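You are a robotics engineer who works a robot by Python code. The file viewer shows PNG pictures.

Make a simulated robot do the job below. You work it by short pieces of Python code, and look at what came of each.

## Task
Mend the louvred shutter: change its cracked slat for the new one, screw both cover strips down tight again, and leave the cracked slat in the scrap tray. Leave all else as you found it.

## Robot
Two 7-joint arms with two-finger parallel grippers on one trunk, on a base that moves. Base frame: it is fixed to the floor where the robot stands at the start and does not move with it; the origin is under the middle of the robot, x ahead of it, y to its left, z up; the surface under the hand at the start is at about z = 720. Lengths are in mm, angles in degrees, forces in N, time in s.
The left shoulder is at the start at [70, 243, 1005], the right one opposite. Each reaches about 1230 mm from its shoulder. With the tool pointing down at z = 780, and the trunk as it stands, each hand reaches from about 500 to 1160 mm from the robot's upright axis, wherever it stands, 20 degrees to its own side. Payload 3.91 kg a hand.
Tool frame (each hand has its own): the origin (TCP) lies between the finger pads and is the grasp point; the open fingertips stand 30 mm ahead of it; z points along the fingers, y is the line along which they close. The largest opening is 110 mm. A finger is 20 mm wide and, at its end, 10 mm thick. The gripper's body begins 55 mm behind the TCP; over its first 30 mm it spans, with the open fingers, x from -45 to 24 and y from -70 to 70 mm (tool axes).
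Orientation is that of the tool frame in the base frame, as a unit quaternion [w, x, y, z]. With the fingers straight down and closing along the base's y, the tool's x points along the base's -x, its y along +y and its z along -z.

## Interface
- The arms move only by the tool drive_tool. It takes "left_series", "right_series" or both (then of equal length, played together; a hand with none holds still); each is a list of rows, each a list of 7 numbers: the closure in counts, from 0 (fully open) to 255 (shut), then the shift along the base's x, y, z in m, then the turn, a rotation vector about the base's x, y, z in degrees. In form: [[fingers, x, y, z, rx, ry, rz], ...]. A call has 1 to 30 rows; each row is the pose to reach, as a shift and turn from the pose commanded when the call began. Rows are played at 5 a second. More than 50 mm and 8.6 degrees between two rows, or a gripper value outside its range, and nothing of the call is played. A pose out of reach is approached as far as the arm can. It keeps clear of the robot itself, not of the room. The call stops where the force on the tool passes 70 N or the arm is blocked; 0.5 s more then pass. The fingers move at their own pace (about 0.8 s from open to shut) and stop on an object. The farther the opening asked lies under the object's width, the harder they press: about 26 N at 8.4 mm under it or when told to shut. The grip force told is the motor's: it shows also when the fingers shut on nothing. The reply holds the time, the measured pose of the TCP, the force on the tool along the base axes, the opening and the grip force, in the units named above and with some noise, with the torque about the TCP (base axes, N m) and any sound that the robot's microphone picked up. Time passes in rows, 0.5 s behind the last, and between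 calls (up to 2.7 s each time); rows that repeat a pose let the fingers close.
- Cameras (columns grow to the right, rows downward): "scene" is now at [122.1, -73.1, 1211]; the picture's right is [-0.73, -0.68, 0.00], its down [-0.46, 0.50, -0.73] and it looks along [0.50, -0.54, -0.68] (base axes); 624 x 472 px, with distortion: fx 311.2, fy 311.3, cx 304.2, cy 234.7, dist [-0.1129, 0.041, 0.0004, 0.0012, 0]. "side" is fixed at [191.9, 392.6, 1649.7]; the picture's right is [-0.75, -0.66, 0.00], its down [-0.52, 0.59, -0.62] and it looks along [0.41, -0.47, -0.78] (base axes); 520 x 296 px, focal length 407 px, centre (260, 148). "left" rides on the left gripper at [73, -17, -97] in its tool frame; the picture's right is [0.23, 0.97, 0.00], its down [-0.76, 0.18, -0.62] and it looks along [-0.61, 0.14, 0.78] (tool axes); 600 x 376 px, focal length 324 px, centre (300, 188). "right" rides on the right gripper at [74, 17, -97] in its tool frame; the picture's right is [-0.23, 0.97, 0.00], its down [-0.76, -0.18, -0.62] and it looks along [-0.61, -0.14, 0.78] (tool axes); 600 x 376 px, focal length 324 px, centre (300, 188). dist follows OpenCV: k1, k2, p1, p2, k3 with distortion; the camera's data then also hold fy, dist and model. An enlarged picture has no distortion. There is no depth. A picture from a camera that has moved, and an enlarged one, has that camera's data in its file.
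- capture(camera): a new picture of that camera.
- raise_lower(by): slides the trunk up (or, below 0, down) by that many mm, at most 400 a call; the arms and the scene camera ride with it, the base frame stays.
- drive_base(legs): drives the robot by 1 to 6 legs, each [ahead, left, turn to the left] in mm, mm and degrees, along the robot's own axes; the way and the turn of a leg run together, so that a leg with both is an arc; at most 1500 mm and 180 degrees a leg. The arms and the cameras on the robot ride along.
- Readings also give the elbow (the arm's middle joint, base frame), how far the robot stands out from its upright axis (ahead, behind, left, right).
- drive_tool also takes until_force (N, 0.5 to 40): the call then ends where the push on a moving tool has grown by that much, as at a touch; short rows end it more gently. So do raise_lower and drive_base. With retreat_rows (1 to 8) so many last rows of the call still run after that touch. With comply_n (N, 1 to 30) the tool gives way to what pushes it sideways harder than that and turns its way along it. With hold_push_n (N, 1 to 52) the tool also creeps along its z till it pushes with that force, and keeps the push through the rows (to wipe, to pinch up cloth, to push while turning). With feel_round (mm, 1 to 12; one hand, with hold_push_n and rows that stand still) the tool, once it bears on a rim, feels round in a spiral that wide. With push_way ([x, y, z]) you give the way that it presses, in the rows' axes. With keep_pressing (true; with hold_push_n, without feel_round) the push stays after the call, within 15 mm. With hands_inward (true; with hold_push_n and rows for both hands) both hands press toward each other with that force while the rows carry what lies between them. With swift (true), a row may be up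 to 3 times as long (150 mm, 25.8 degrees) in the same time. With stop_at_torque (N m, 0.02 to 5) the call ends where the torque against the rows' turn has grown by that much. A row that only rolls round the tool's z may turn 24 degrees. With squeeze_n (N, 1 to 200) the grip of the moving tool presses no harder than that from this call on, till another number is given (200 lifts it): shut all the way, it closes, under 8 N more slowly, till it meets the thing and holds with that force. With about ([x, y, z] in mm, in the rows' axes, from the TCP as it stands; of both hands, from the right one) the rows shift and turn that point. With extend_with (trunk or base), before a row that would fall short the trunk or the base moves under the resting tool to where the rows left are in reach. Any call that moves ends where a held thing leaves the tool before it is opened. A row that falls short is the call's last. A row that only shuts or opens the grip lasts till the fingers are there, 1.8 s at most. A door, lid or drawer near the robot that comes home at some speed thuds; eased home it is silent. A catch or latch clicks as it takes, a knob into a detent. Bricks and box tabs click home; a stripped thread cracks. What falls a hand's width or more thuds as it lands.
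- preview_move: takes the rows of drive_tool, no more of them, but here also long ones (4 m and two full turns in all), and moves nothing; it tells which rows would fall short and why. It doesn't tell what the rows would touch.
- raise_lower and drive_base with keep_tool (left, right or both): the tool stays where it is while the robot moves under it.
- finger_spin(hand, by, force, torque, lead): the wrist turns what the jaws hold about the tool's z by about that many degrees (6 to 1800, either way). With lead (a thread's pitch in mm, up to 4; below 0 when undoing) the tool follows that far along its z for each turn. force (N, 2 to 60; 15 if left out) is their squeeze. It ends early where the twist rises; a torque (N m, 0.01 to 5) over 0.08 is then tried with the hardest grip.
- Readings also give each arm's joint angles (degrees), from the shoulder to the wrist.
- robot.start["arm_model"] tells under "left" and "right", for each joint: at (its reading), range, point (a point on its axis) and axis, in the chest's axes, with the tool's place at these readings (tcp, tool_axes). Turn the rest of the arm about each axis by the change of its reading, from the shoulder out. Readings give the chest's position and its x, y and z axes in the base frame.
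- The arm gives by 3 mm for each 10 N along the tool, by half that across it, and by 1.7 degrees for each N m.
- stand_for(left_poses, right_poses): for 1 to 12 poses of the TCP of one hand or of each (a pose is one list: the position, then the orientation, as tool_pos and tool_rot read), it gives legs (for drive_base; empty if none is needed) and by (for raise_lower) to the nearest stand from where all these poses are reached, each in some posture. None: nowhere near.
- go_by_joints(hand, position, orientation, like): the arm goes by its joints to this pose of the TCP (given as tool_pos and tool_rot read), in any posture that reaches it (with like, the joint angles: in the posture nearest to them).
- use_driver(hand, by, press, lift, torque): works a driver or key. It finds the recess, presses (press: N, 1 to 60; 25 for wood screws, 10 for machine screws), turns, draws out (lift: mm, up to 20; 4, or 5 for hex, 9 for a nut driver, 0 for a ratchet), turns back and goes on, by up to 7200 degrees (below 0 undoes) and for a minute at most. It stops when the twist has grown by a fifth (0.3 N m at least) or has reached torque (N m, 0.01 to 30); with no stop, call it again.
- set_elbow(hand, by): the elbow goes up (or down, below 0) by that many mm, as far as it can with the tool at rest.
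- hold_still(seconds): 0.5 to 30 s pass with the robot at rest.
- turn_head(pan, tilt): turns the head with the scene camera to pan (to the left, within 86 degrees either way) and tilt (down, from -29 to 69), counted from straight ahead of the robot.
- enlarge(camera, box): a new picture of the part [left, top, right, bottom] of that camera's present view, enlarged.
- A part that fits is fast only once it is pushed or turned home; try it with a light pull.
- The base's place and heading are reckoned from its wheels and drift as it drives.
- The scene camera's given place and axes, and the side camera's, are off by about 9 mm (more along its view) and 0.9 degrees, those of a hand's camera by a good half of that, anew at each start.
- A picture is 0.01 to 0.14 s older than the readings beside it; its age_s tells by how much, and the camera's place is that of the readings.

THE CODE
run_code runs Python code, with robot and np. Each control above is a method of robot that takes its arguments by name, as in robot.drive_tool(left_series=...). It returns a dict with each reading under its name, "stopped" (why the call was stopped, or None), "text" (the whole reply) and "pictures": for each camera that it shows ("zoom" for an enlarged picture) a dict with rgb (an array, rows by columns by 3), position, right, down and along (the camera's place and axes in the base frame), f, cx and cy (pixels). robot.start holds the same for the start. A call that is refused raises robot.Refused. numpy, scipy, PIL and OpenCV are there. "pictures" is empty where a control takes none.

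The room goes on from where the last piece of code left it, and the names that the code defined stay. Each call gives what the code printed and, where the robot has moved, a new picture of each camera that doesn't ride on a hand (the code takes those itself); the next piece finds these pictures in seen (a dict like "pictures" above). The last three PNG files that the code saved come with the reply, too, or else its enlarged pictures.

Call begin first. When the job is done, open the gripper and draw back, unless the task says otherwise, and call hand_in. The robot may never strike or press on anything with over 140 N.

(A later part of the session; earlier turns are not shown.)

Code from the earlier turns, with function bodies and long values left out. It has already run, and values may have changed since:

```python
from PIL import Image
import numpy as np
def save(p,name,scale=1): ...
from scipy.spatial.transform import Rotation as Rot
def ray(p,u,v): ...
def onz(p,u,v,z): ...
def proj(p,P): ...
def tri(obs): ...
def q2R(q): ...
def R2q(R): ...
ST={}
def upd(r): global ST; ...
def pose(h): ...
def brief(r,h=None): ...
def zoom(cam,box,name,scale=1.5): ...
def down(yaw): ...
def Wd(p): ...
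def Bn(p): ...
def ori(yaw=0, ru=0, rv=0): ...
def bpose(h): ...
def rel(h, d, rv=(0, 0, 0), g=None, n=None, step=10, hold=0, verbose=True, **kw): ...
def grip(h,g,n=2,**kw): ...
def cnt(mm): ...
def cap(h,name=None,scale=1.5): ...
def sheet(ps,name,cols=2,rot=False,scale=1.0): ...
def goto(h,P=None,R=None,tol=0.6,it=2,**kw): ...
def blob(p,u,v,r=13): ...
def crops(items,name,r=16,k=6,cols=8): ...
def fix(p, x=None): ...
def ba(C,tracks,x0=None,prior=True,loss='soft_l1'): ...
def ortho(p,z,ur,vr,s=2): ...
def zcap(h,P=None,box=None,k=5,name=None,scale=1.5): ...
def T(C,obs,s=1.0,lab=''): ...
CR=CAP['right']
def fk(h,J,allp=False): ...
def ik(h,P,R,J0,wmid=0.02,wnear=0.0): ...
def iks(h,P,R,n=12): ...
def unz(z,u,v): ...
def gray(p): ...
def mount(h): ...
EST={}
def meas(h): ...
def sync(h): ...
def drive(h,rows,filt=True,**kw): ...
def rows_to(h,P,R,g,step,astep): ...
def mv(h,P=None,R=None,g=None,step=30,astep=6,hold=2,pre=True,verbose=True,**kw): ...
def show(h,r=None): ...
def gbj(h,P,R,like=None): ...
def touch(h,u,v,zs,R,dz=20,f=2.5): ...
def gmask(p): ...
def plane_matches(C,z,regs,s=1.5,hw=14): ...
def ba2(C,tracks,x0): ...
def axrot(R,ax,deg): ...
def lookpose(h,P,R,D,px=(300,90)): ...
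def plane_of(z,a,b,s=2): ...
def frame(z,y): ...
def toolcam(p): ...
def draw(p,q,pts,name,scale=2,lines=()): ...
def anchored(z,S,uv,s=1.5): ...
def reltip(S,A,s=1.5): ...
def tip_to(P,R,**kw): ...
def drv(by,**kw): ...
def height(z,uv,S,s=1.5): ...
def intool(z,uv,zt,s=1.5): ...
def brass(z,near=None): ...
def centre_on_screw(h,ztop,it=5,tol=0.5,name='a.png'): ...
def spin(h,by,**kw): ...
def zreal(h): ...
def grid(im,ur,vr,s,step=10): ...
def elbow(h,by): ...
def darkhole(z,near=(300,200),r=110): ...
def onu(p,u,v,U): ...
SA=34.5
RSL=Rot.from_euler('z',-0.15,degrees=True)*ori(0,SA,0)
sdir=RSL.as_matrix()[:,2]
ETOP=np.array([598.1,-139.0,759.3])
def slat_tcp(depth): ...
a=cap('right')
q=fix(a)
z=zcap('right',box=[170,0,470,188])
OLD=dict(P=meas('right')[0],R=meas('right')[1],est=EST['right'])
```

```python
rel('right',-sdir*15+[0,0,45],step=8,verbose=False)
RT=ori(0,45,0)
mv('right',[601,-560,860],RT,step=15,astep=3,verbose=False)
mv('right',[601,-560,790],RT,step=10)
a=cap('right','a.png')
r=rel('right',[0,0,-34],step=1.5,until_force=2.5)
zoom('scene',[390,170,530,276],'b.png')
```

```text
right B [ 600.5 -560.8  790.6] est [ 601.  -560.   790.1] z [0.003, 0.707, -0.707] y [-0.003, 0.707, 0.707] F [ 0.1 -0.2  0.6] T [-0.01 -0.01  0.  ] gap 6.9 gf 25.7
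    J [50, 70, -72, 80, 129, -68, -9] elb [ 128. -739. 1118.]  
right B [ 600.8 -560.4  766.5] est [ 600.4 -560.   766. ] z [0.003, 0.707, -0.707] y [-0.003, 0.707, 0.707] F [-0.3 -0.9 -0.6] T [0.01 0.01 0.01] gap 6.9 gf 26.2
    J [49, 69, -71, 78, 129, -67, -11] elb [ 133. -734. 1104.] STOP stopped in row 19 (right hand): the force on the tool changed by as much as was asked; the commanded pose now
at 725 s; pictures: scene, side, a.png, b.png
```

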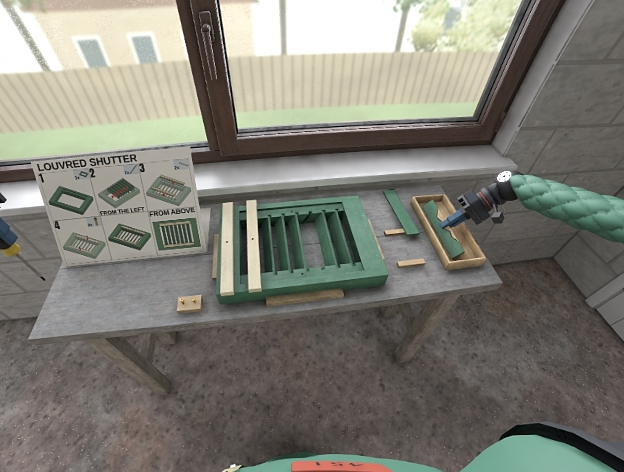

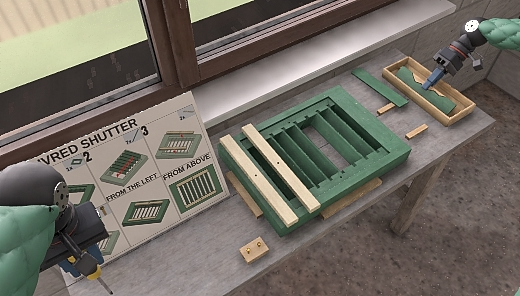

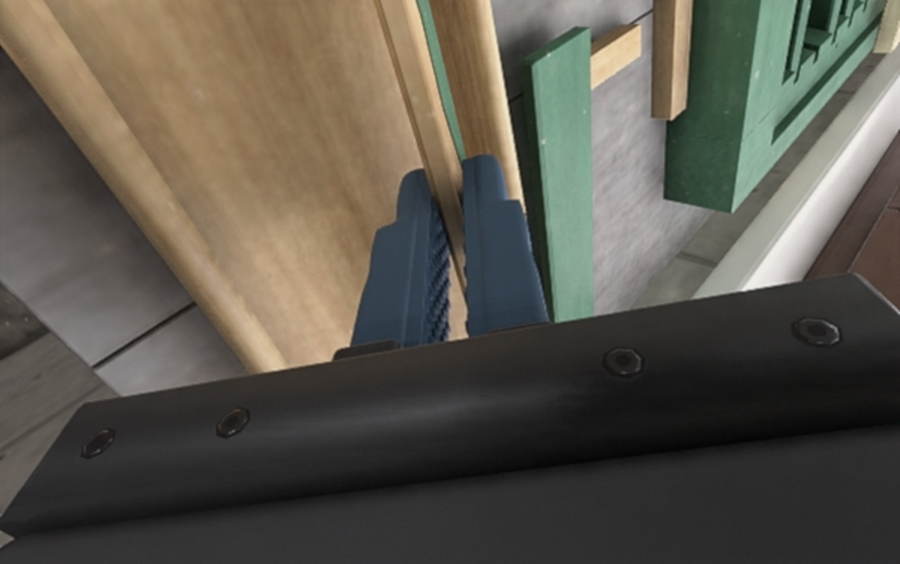

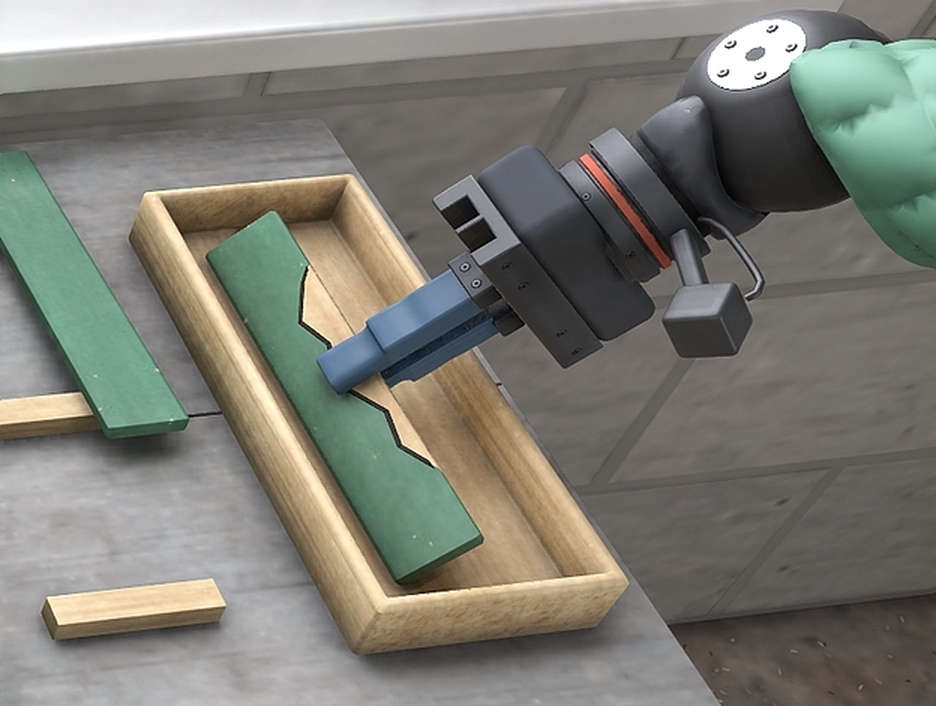

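```python
grip('right',cnt(18),n=3)
rel('right',[0,-22,14],step=1.5,hold=2)
rel('right',[0,0,60],step=10,hold=2)
zoom('scene',[390,170,530,276],'b.png')
mv('right',[640,-140,830],ori(0,0,-10)*Rot.identity(),g=0,hold=4) if False else None
```

```text
right B [ 600.5 -560.6  766.2] est [ 600.4 -560.   766. ] z [0.002, 0.707, -0.707] y [-0.002, 0.707, 0.707] F [0.6 0.2 0.2] T [ 0.01 -0.02 -0.01] gap 17.9 gf 0.1
    J [49, 69, -71, 78, 129, -68, -11] elb [ 133. -734. 1104.]  
right B [ 600.8 -582.7  779.9] est [ 600.8 -581.8  780.2] z [0.002, 0.707, -0.707] y [-0.002, 0.707, 0.707] F [-0.3  0.5 -0.4] T [-0.03 -0.04  0.01] gap 18.0 gf 0.0
    J [49, 70, -70, 77, 129, -70, -12] elb [ 128. -734. 1109.]  
right B [ 601.7 -583.4  839.7] est [ 601.  -582.   840.2] z [0.002, 0.707, -0.707] y [-0.002, 0.707, 0.707] F [-0.4 -0.  -1. ] T [-0.02  0.01  0.  ] gap 18.0 gf 0.2
    J [51, 72, -68, 81, 129, -72, -7] elb [ 118. -749. 1132.]
at 732 s; pictures: scene, side, b.png
```

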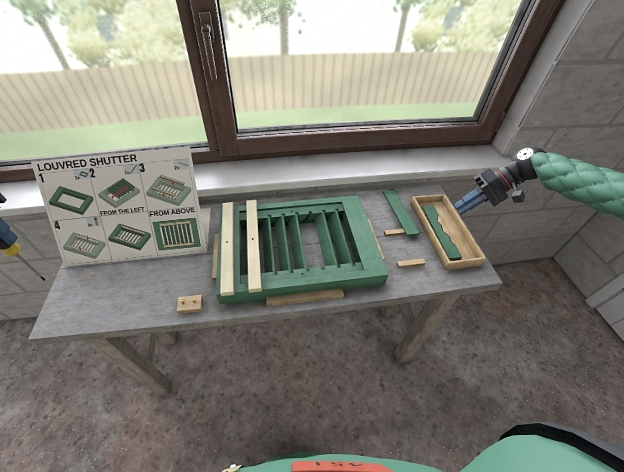

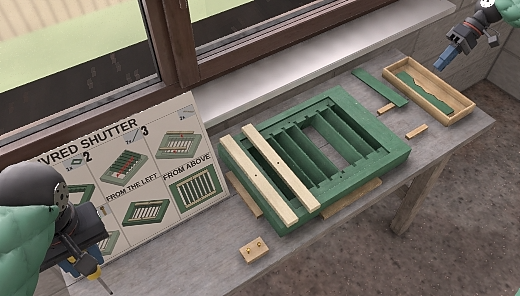

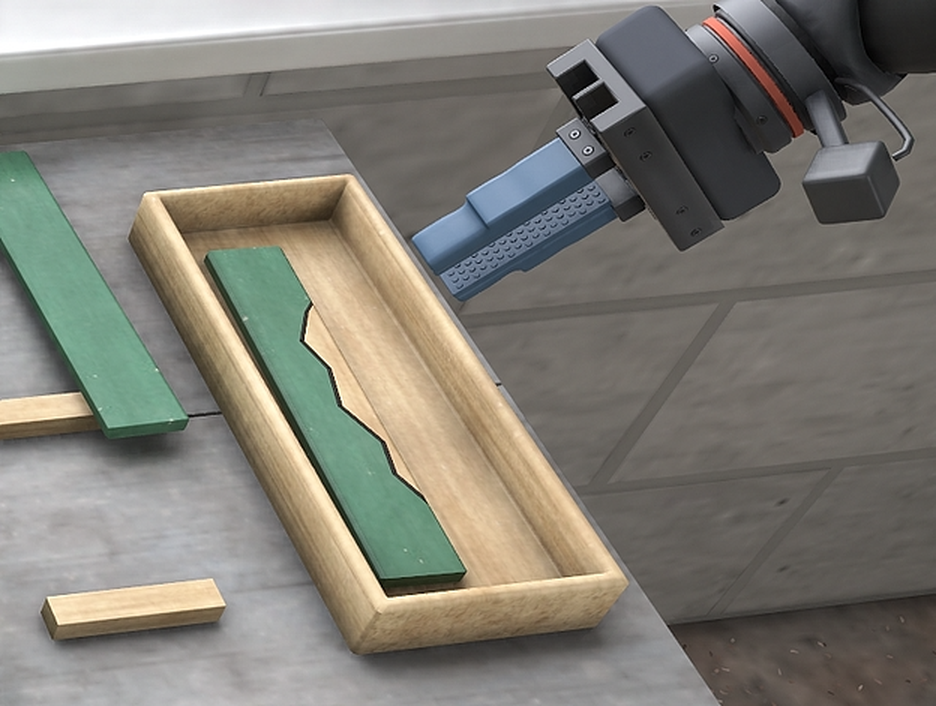

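```python
mv('right',[600,-450,900],ori(0),g=0,verbose=False)
n0=len(CR)
mv('right',[660,-440,840],ori(0),hold=4,verbose=False); cap('right')
mv('right',[720,-440,840],ori(90),hold=4,verbose=False); cap('right')
mv('right',[470,-100,900],ori(90),verbose=False,hold=0)
mv('right',[450,60,860],ori(90),hold=4,verbose=False); cap('right')
sheet(CR[n0:],'a.png',2,scale=1.4); print(n0)
Image.fromarray(grid(ortho(CR[-1],786,(380,560),(-20,200),4),(380,560),(-20,200),4)).save('b.png')
for xs in(1,-1):
    Rh=frame([1,0,0],[0,0,xs]); print(Rh.as_matrix()[:,0]); o=iks('right',[425,71,790],Rh,10)
```

```text
47
[0. 1. 0.]
[  46.   23. -105.  116.  -49. -102. -172.] margin 0 elbow [ 318. -413.  886.]
[  8.  20. -64. 116. 110.  69. -11.] margin 28 elbow [  42. -388.  734.]
[ -2.  14. -53. 116. 105.  57. -16.] margin 28 elbow [ -46. -336.  713.]
[-10.   7. -44. 116. -79. -46. 161.] margin 11 elbow [-116. -277.  710.]
[ 0. -1.  0.]
[  1.  16. -57. 116. -73. -61. -14.] margin 28 elbow [ -13. -358.  719.]
[ -8.   9. -46. 116. -78. -49. -18.] margin 28 elbow [ -98. -294.  710.]
[-10.   7. -44. 116. 101.  46. 161.] margin 11 elbow [-116. -276.  710.]
at 747 s; pictures: scene, side, a.png, b.png
```

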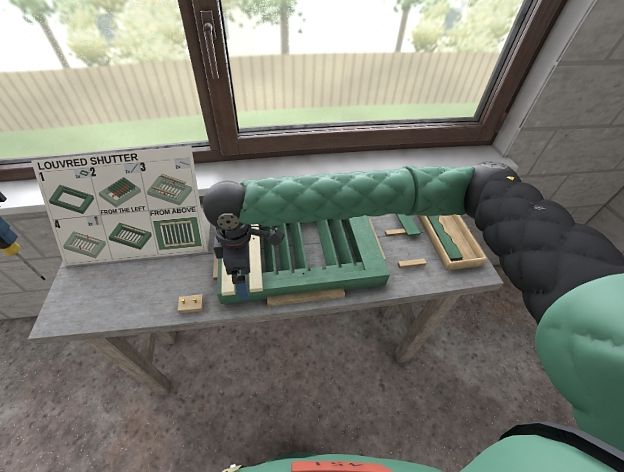

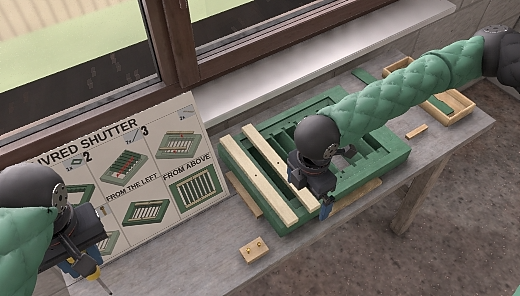

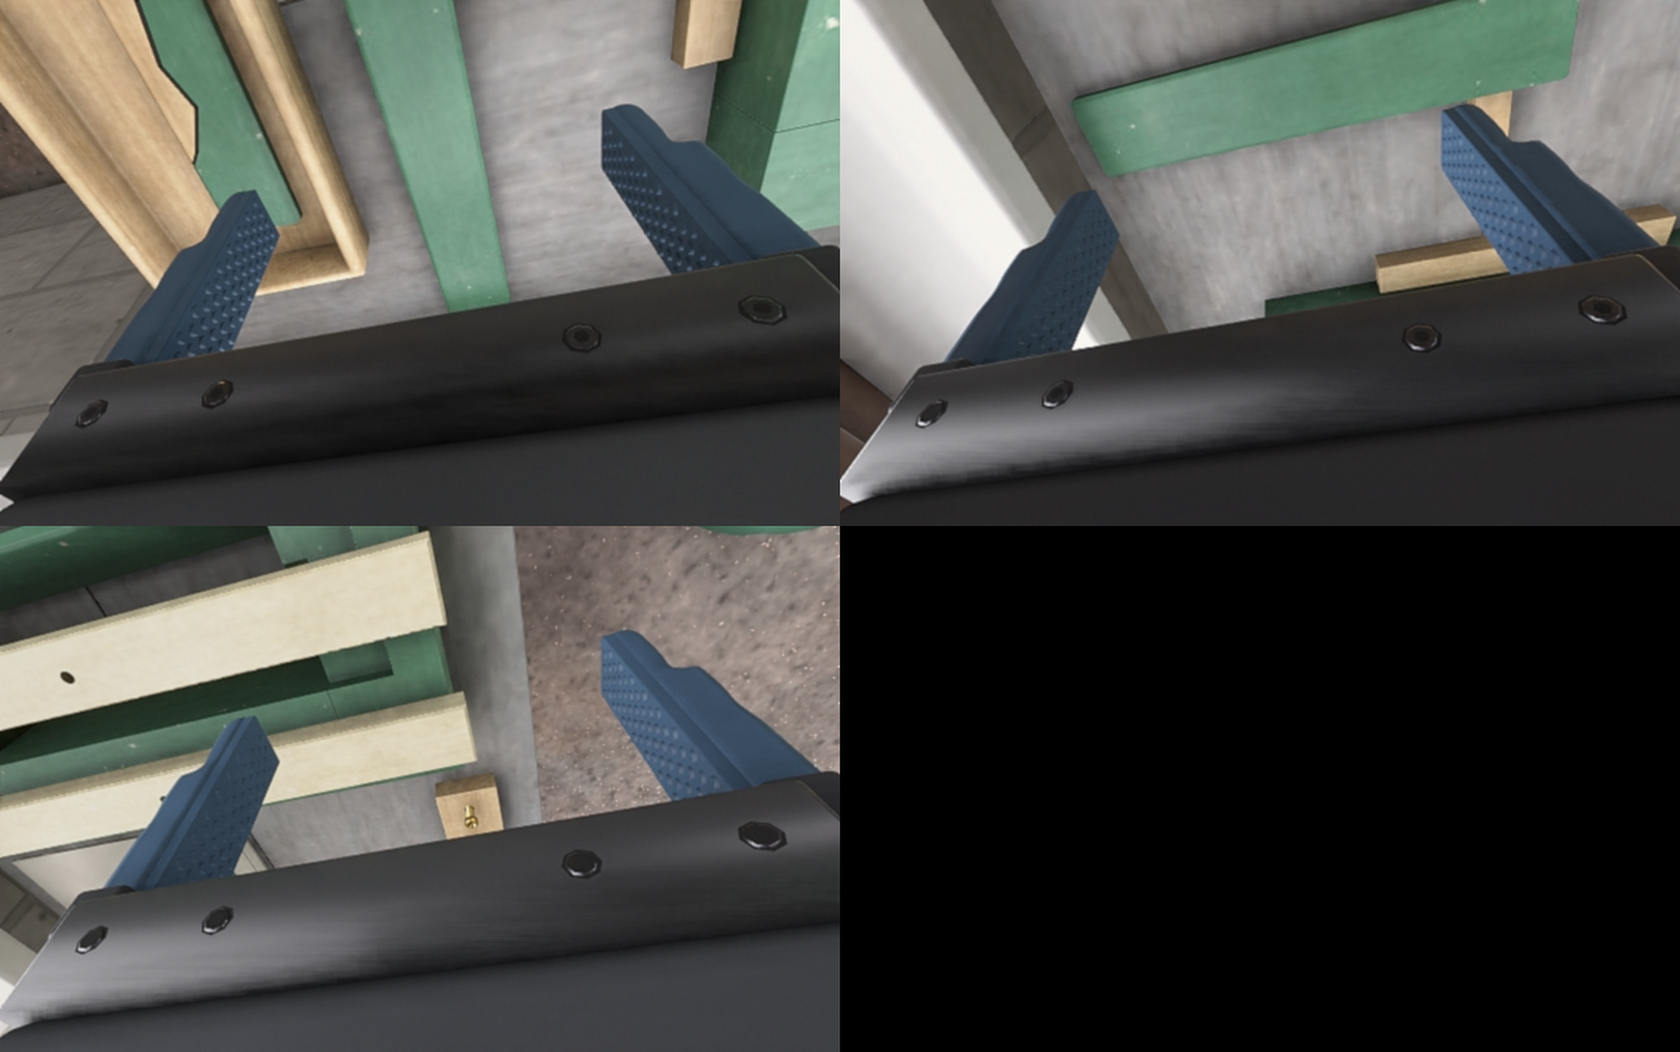

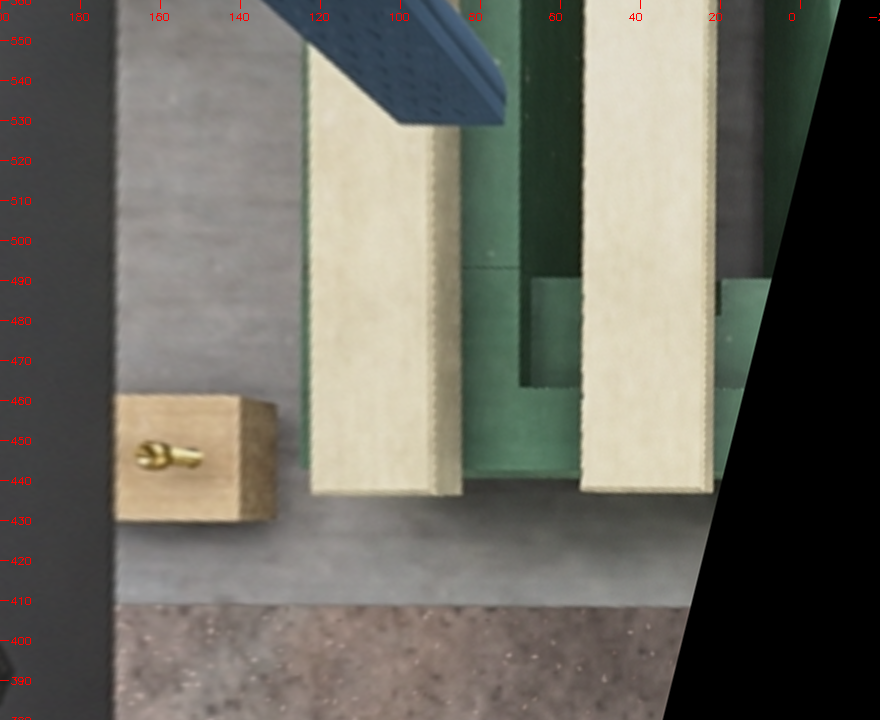

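```python
fr=onz(fix(CR[48]),(1072-840)/1.4,102/1.4,727.3); fl=onz(fix(CR[48]),(1112-840)/1.4,176/1.4,727.3); nl=onz(fix(CR[48]),(1567-840)/1.4,77/1.4,741)
print(fr,fl,nl)
a=T(CR,[(15,384,137),(17,603,26),(18,379,173)],1.4,'slat nr'); b=T(CR,[(15,449,123),(17,604,107),(18,394,108)],1.4,'slat nl')
for i,u,v in((47,352,0),(47,456,0),(47,447,310),(47,509,300)):
    P=onz(fix(CR[i]),u/1.4,v/1.4,734); P=onz(fix(CR[i]),u/1.4,v/1.4,734.2-(P[0]-703)*0.063); print(P)
print(onz(fix(CR[49]),516/1.4,5/1.4,720.3),onz(fix(CR[49]),541/1.4,290/1.4,720.3))
```

```text
[ 810.55 -459.65  727.3 ] [ 809.08 -419.14  727.3 ] [ 592.61 -422.41  741.  ]
slat nr [ 593.1  -461.    739.74] [0.53, 1.06, 0.55]
slat nl [ 592.75 -420.71  740.63] [1.05, 1.06, 0.59]
[ 616.83 -459.11  739.59]
[ 626.93 -419.34  738.94]
[ 804.1  -460.25  728.19]
[ 804.89 -419.19  728.14]
[398.39  42.6  720.3 ] [401.08 229.5  720.3 ]
at 747 s; pictures: none, as the robot has not moved
```

```python
RN=ori(-0.2,0,3.6); NC=np.array([702,-439.8,730.8]); zn=RN.as_matrix()[:,2]
mv('right',[560,-200,900],ori(45),verbose=False,hold=0)
mv('right',NC-zn*110,RN,g=cnt(56),verbose=False,hold=3)
mv('right',NC-zn*45,RN,step=12,hold=3)
a=cap('right')
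r=mv('right',NC-zn*22.5,RN,step=3,until_force=3)
b=cap('right'); sheet([a,b],'a.png',2,scale=1.3)
zoom('scene',[350,160,470,251],'b.png')
```

```text
right B [ 704.2 -438.7  776.9] est [ 704.7 -439.6  775.7] z [-0.063, 0.002, -0.998] y [0.003, 1.0, 0.002] F [-0.5 -0.  -0.6] T [-0.01 -0.   -0.02] gap 56.8 gf 0.1
    J [61, 53, -76, 83, 76, -81, 30] elb [ 264. -651. 1085.]  
right B [ 701.9 -440.8  753.8] est [ 703.1 -440.   753.3] z [-0.063, 0.002, -0.998] y [0.003, 1.0, 0.002] F [-0.  -0.3  0. ] T [ 0.02 -0.01  0.01] gap 56.8 gf 0.0
    J [60, 53, -78, 82, 76, -79, 30] elb [ 268. -650. 1076.]
at 756 s; pictures: scene, side, a.png, b.png
```

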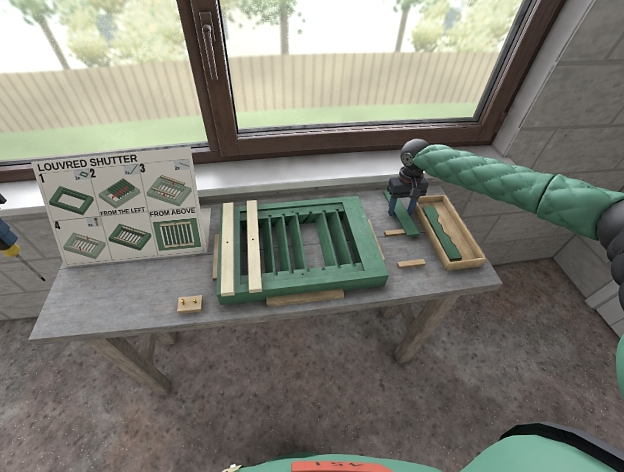

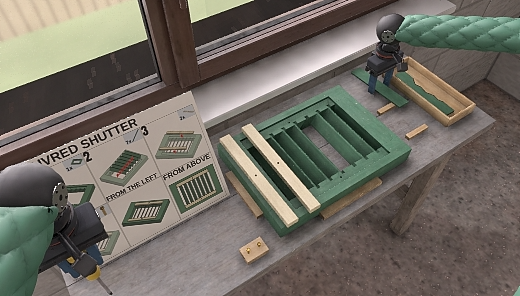

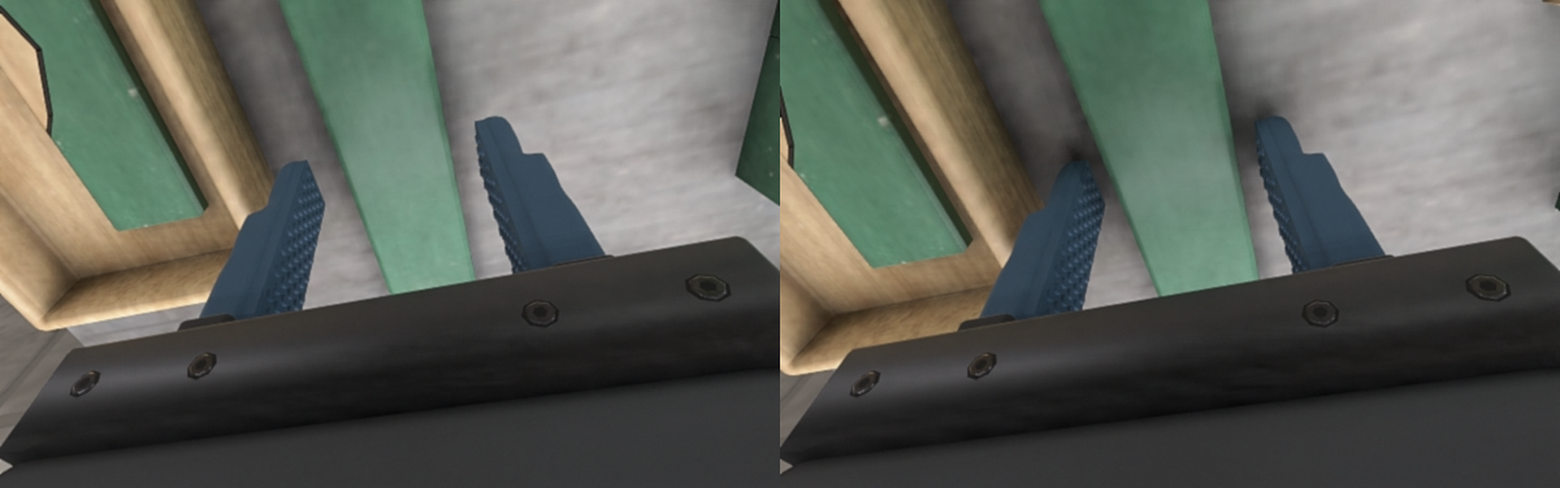

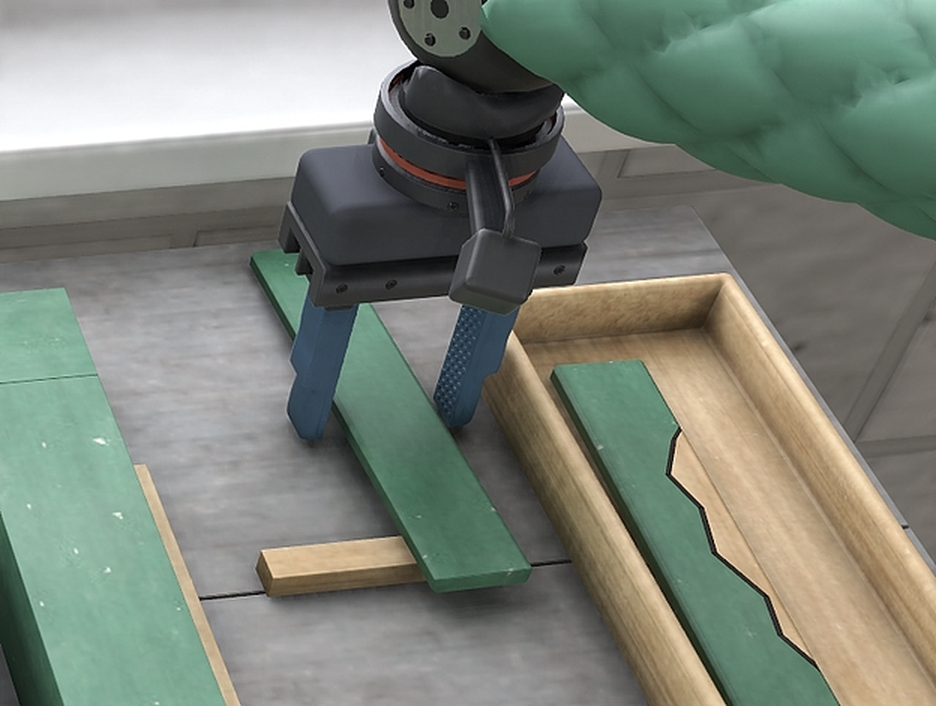

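```python
grip('right',cnt(45),n=2); grip('right',255,n=4)
rel('right',[0,0,15],step=2,hold=2); a=cap('right')
upd(robot.hold_still(seconds=1.5)); b=cap('right'); show('right')
assert ST['right_finger_gap']>36
mv('right',[690,-435,850],ori(0),step=6,astep=2,verbose=False,hold=0)
mv('right',[580,-150,860],ori(45),step=14,astep=3,verbose=False,hold=0)
mv('right',[453,73,850],ori(90),step=14,astep=3,verbose=False,hold=0)
mv('right',[453,73,824],ori(90),step=6,hold=3)
c=cap('right'); sheet([a,b,c],'a.png',2,scale=1.3)
zoom('scene',[180,225,310,323],'b.png')
```

```text
right B [ 701.8 -441.   753.6] est [ 703.1 -440.   753.3] z [-0.063, 0.002, -0.998] y [0.003, 1.0, 0.002] F [-0.3 -0.1  0.8] T [ 0.01 -0.02  0.03] gap 45.7 gf 0.1
    J [60, 53, -78, 82, 76, -79, 30] elb [ 268. -650. 1078.]  
right B [ 702.2 -440.8  753.8] est [ 703.1 -440.   753.3] z [-0.066, -0.003, -0.998] y [0.003, 1.0, -0.003] F [-0.8  0.2  0.7] T [-0.01 -0.01  0.01] gap 41.2 gf 25.7
    J [60, 53, -78, 82, 76, -79, 30] elb [ 269. -649. 1076.]  
right B [ 702.1 -439.6  769.5] est [ 702.8 -439.9  768.7] z [-0.066, -0.003, -0.998] y [0.003, 1.0, -0.003] F [-0.7  0.2 -0.8] T [ 0.02  0.01 -0.04] gap 41.2 gf 26.3
    J [61, 53, -77, 83, 76, -80, 30] elb [ 268. -649. 1086.]  
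right B [ 702.1 -439.5  769.3] est [ 702.8 -439.9  768.7] z [-0.066, -0.003, -0.998] y [0.003, 1.0, -0.003] F [-0.5 -0.   0.4] T [-0.01  0.01  0.  ] gap 41.2 gf 25.8
    J [61, 53, -77, 83, 76, -80, 30] elb [ 268. -649. 1086.]  
right B [452.8  74.1 824.5] est [452.9  73.5 823.9] z [0.0, 0.0, -1.0] y [-1.0, -0.004, 0.0] F [-0.1 -0.1 -0.2] T [ 0.02  0.03 -0.01] gap 41.2 gf 25.8
    J [66, 24, -91, 114, 66, -89, 1] elb [ 417. -429. 1041.]
at 776 s; pictures: scene, side, a.png, b.png
```

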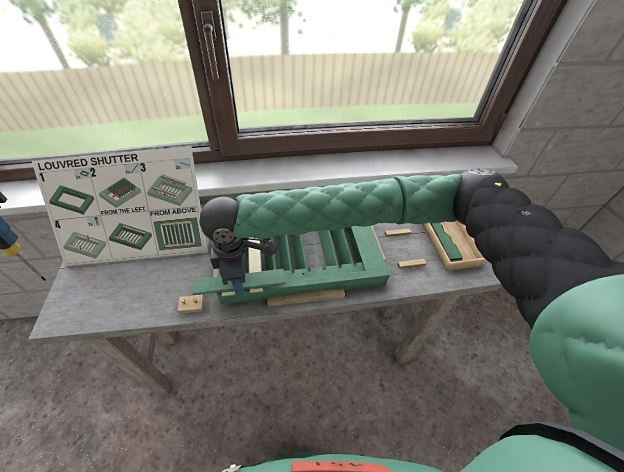

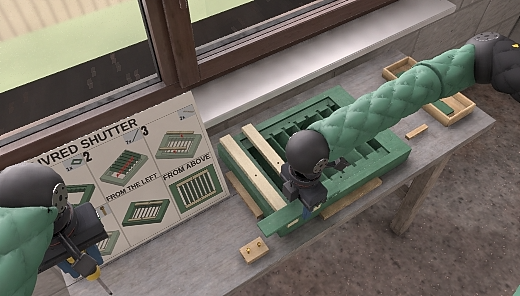

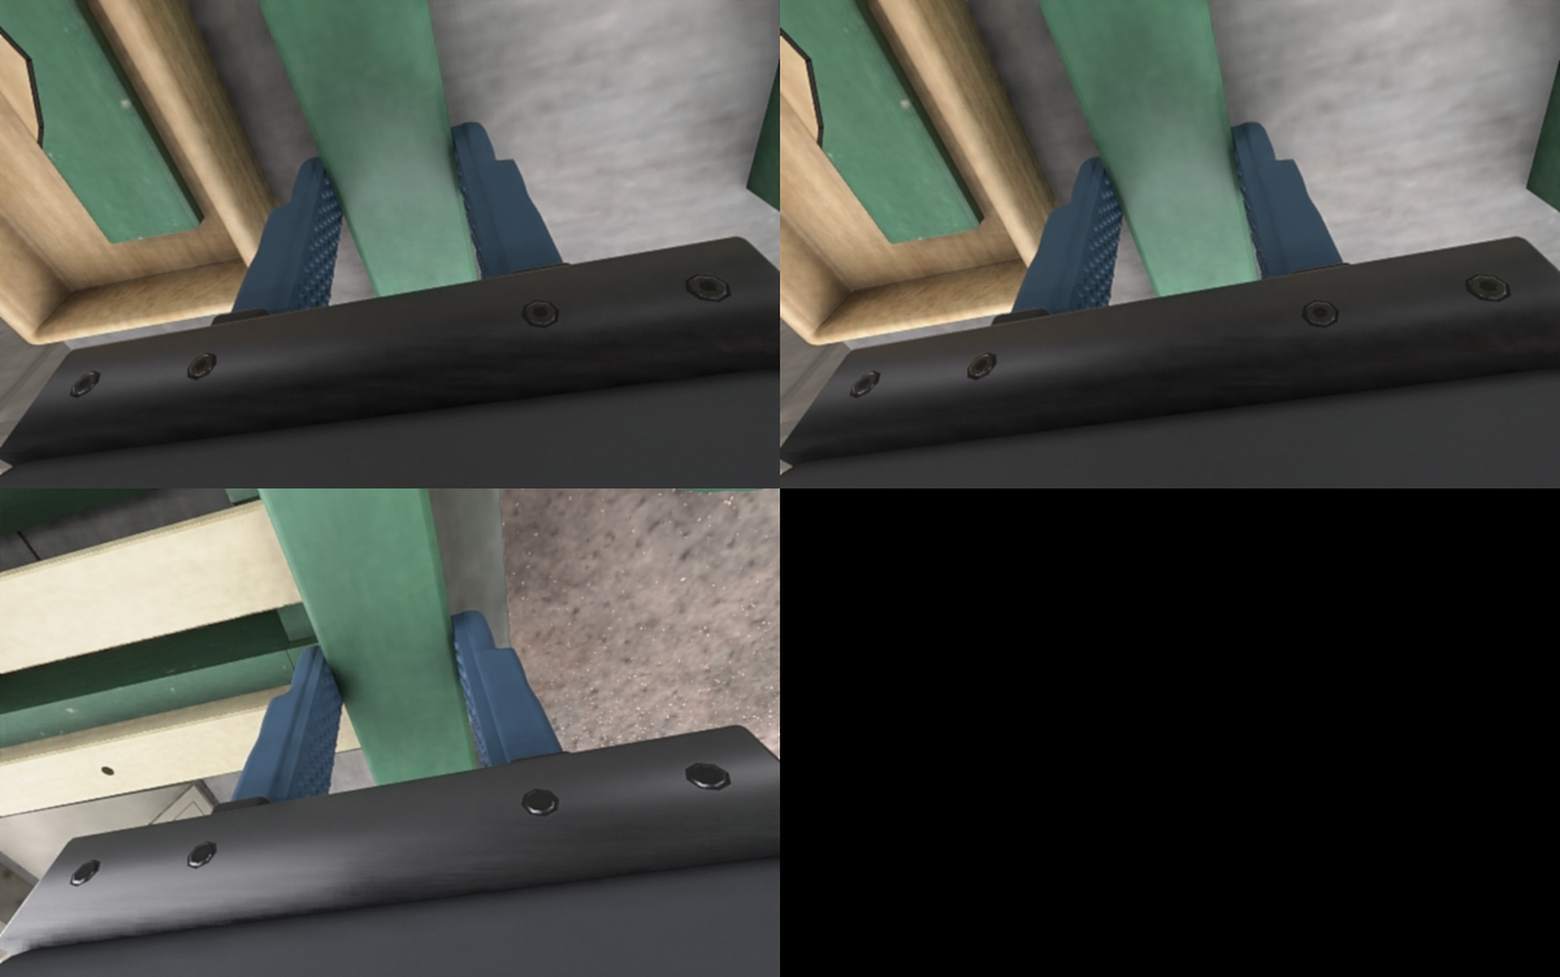

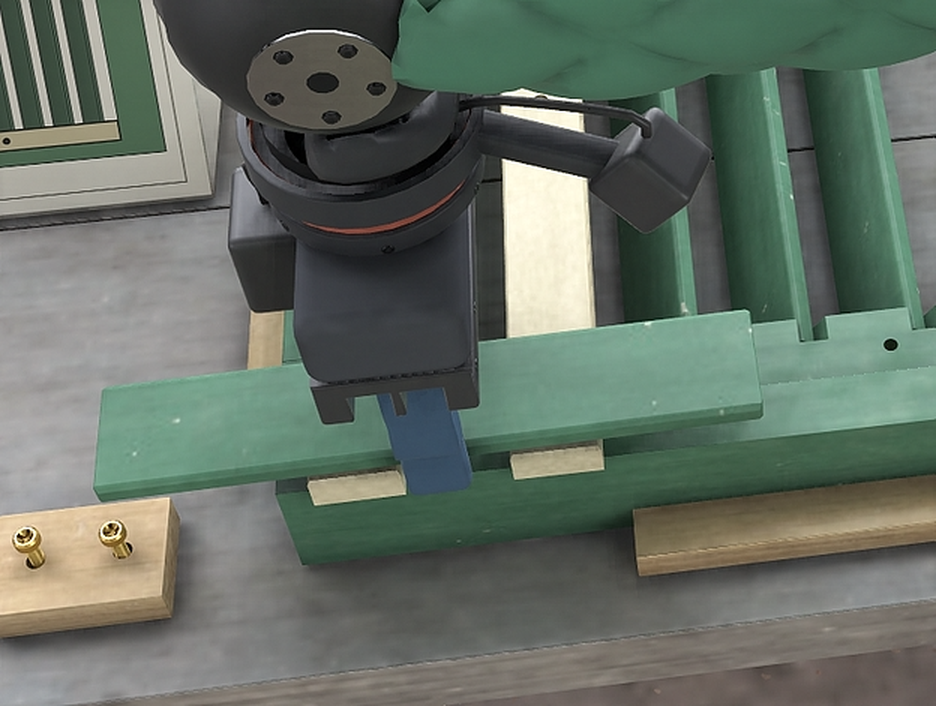

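```python
mv('right',[451,73,820],ori(90),step=3,hold=2,verbose=False)
r=rel('right',[0,0,-12],step=1,until_force=2.5)
grip('right',cnt(56),n=3)
rel('right',[0,0,40],step=6,hold=2,verbose=False)
mv('right',[452,70,920],ori(90),g=0,hold=4,verbose=False); sa=cap('right','a.png',2); print(fix(sa)['position'])
ze1=zcap('right',[451,-37,793],k=4,name='b.png'); ze2=zcap('right',[451,183,793],k=4,name='c.png')
```

```text
right B [451.   72.  812.7] est [451.5  72.8 812.6] z [0.0, 0.0, -1.0] y [-1.0, -0.004, 0.0] F [ 0.3  0.5 -0.1] T [0.   0.   0.01] gap 41.2 gf 26.3
    J [66, 24, -92, 114, 65, -88, 1] elb [ 416. -427. 1039.] STOP stopped in row 9 (right hand): the force on the tool changed by as much as was asked; the commanded pose now l 
right B [450.8  71.9 812.3] est [451.5  72.8 812.6] z [-0.001, -0.002, -1.0] y [-1.0, -0.004, 0.001] F [ 0.2 -0.   0.4] T [ 0.03  0.02 -0.01] gap 56.2 gf 0.1
    J [66, 24, -92, 114, 65, -88, 1] elb [ 416. -427. 1039.]  
[ 434.9     2.15 1021.14]
at 783 s; pictures: scene, side, a.png, b.png, c.png
```

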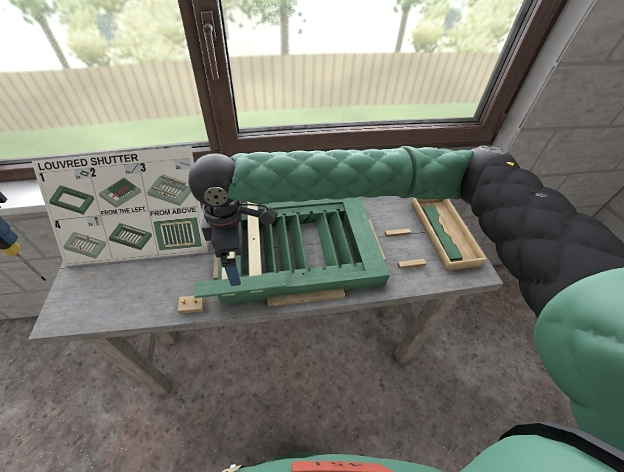

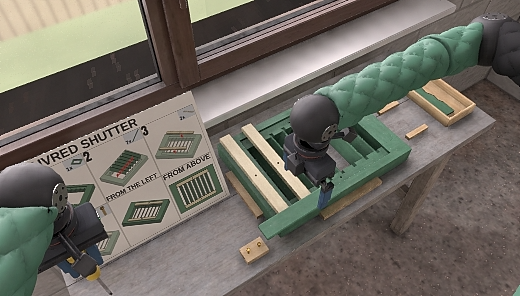

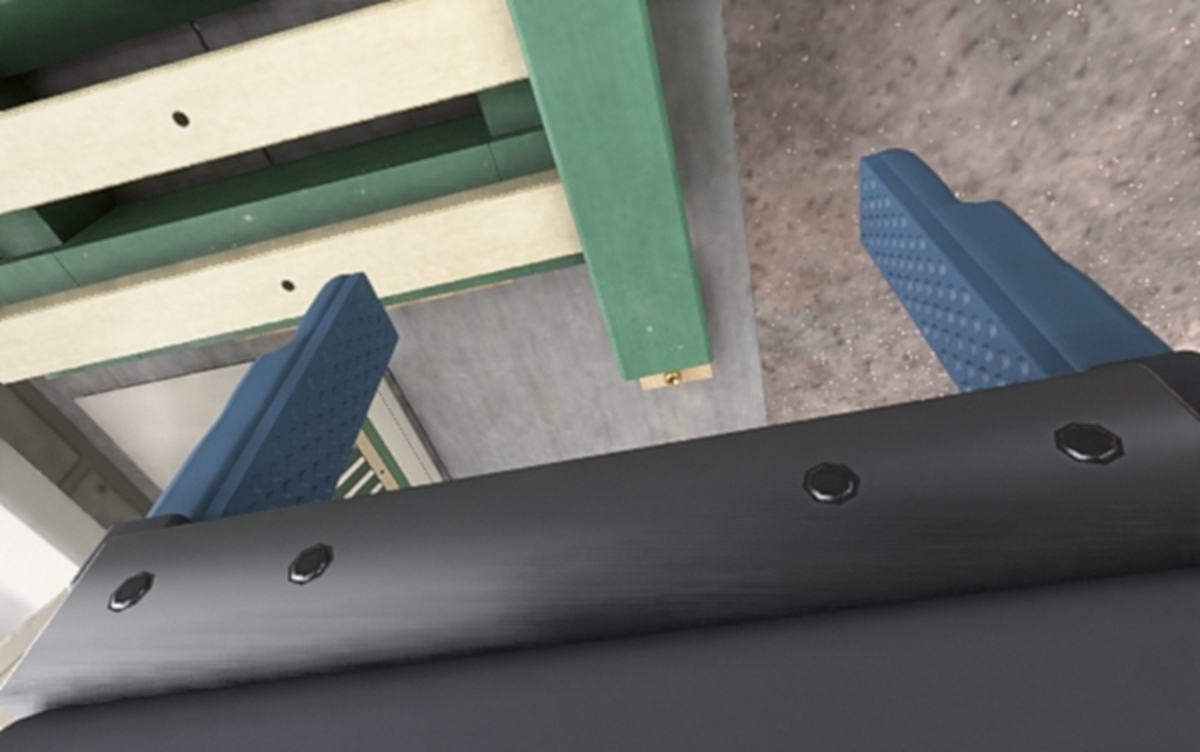

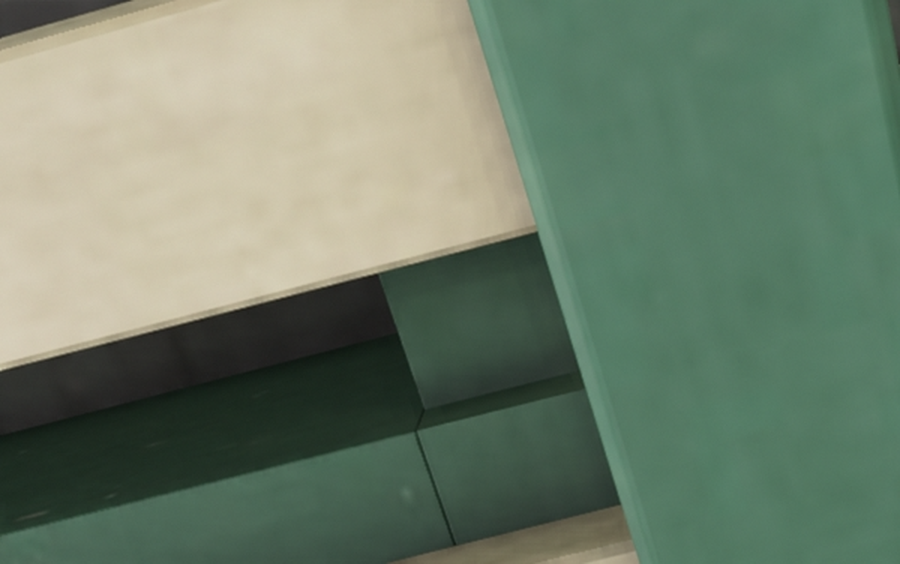

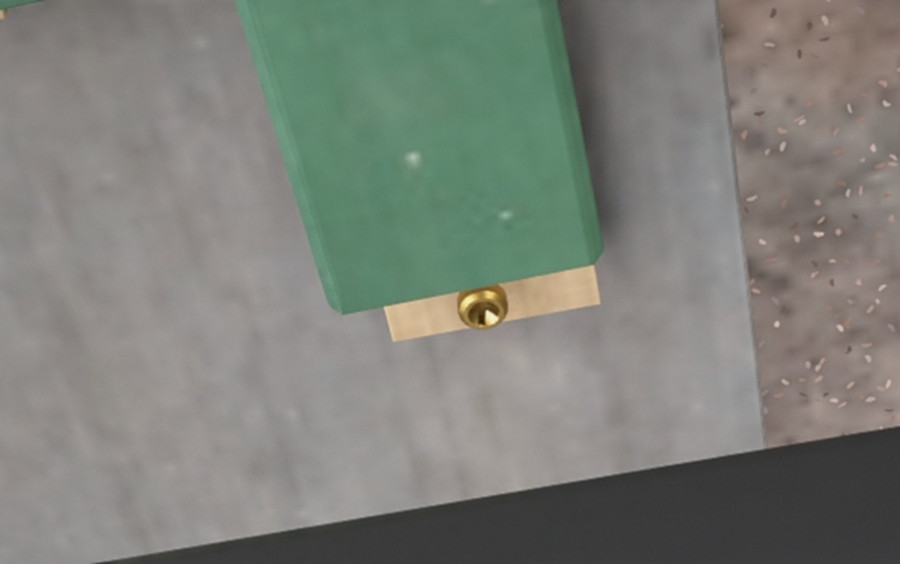

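```python
ims=[]; E=[]
for vv,ve in((200,183),(-20,-37)):
    mv('right',[452,vv,860],ori(90),hold=5,verbose=False)
    z=zcap('right',[451,ve,793],k=3); E.append(z)
    ims.append(grid(ortho(z,793,(420,482),(ve-30,ve+30),10),(420,482),(ve-30,ve+30),10,5))
Image.fromarray(np.hstack(ims)).save('a.png')
```

```text
at 788 s; pictures: scene, side, a.png
```

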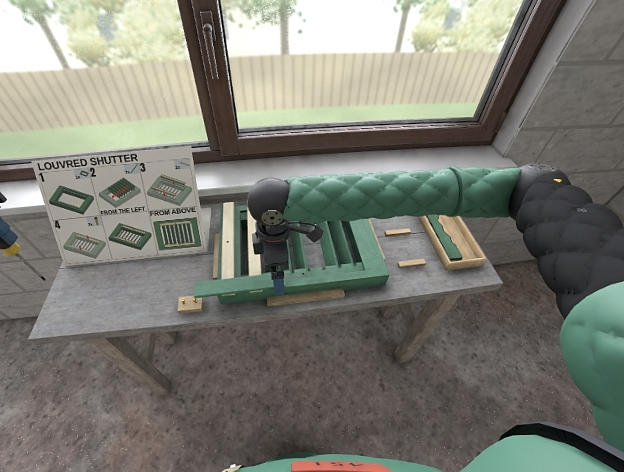

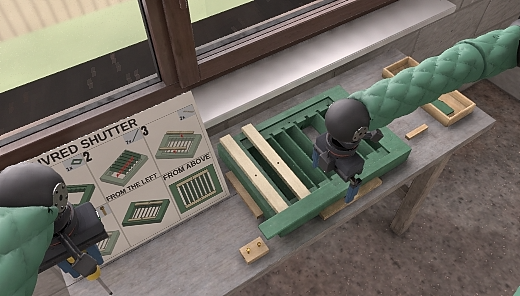

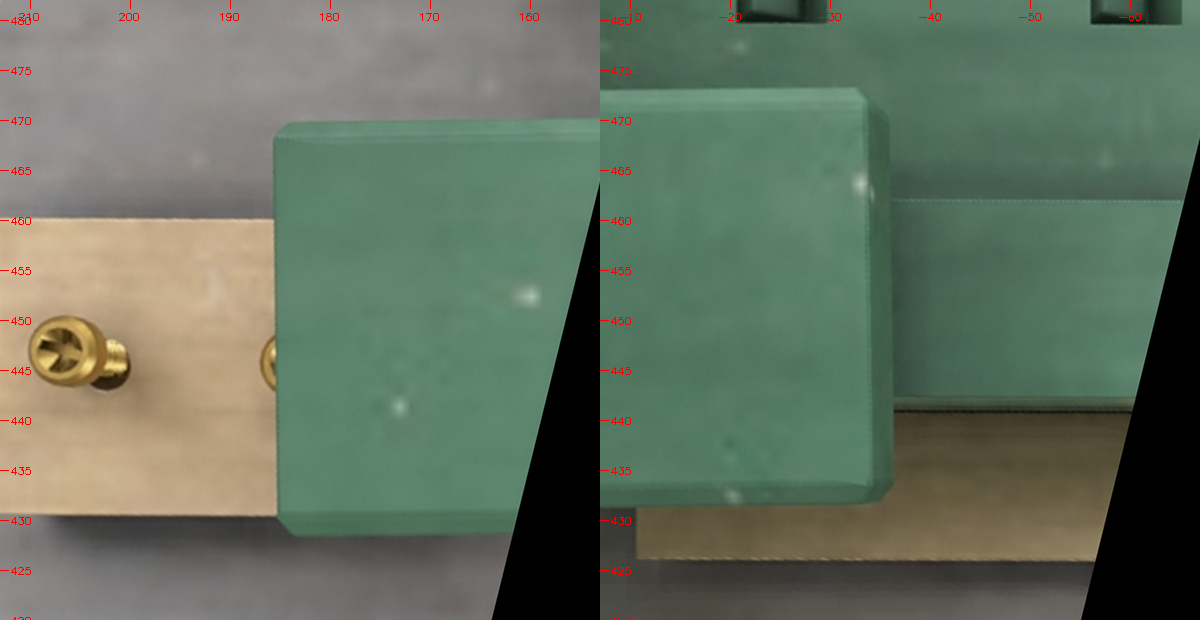

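```python
RF=Rot.from_euler('z',0.86,degrees=True)*ori(90,0,-90); fz=RF.as_matrix()[:,2]; print(RF.as_matrix())
FE=np.array([450.85,75.8,789.8])-fz*20.8
def front_tcp(depth): return FE+fz*(depth-30)
mv('right',[430,60,900],ori(90,0,-30),g=cnt(15),step=20,astep=5)
mv('right',[400,75,880],ori(90,0,-62),step=20,astep=5)
mv('right',front_tcp(-14)+[0,0,50],RF,step=15,astep=4)
```

```text
[[ 0.02 -0.    1.  ]
 [-1.    0.    0.02]
 [-0.   -1.   -0.  ]]
right B [431.6  60.7 900. ] est [430.6  60.  900. ] z [0.498, 0.005, -0.867] y [-0.867, 0.002, -0.498] F [ 0.1 -0.6  0.4] T [ 0.    0.   -0.02] gap 15.3 gf 0.1
    J [71, 25, -96, 130, 39, -98, 14] elb [ 431. -431. 1079.]  
right B [400.   73.8 878.8] est [400.4  74.8 879.7] z [0.884, 0.0, -0.467] y [-0.467, 0.003, -0.884] F [-0.8 -0.3 -0.4] T [-0.02 -0.01 -0.01] gap 15.3 gf 0.0
    J [72, 18, -113, 131, 2, -112, 23] elb [ 444. -370. 1066.]  
right B [385.   72.6 842.8] est [386.   74.5 840.6] z [1.0, 0.021, -0.004] y [-0.004, 0.001, -1.0] F [0.7 0.1 0. ] T [-0.01 -0.   -0.02] gap 15.3 gf 0.0
    J [58, 18, -117, 124, -42, -116, 11] elb [ 386. -382.  954.]
at 794 s; pictures: scene, side
```

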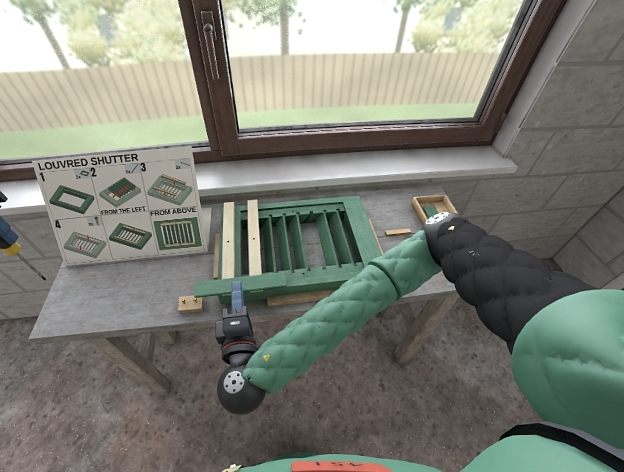

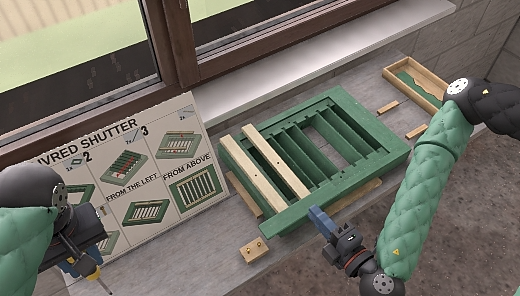

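```python
elbow('right',-110)
mv('right',front_tcp(-14)+[0,0,15],RF,step=10,verbose=False)
mv('right',front_tcp(-8),RF,step=5,hold=4)
z=zcap('right',box=[170,0,470,188]); draw(z,toolcam(z),[[x,0.45,38] for x in(0,20,40,60)],'a.png',2)
zoom('scene',[190,255,290,330],'b.png')
```

```text
right B [384.7  72.7 842.7] est [386.3  73.  842.6] z [1.0, 0.018, -0.001] y [-0.001, -0.001, -1.0] F [ 0.1 -0.2  0.5] T [ 0.   -0.01  0.01] gap 15.3 gf 0.0
    J [39, 24, -98, 123, -55, -101, -3] elb [ 275. -429.  848.]  
right B [392.1  76.2 788.5] est [392.4  75.2 789.6] z [1.0, 0.014, -0.0] y [-0.0, 0.009, -1.0] F [-0.  -0.7  0.8] T [ 0.01  0.05 -0.03] gap 15.3 gf 0.1
    J [34, 24, -96, 118, -59, -96, 0] elb [ 233. -432.  822.]
at 798 s; pictures: scene, side, a.png, b.png
```

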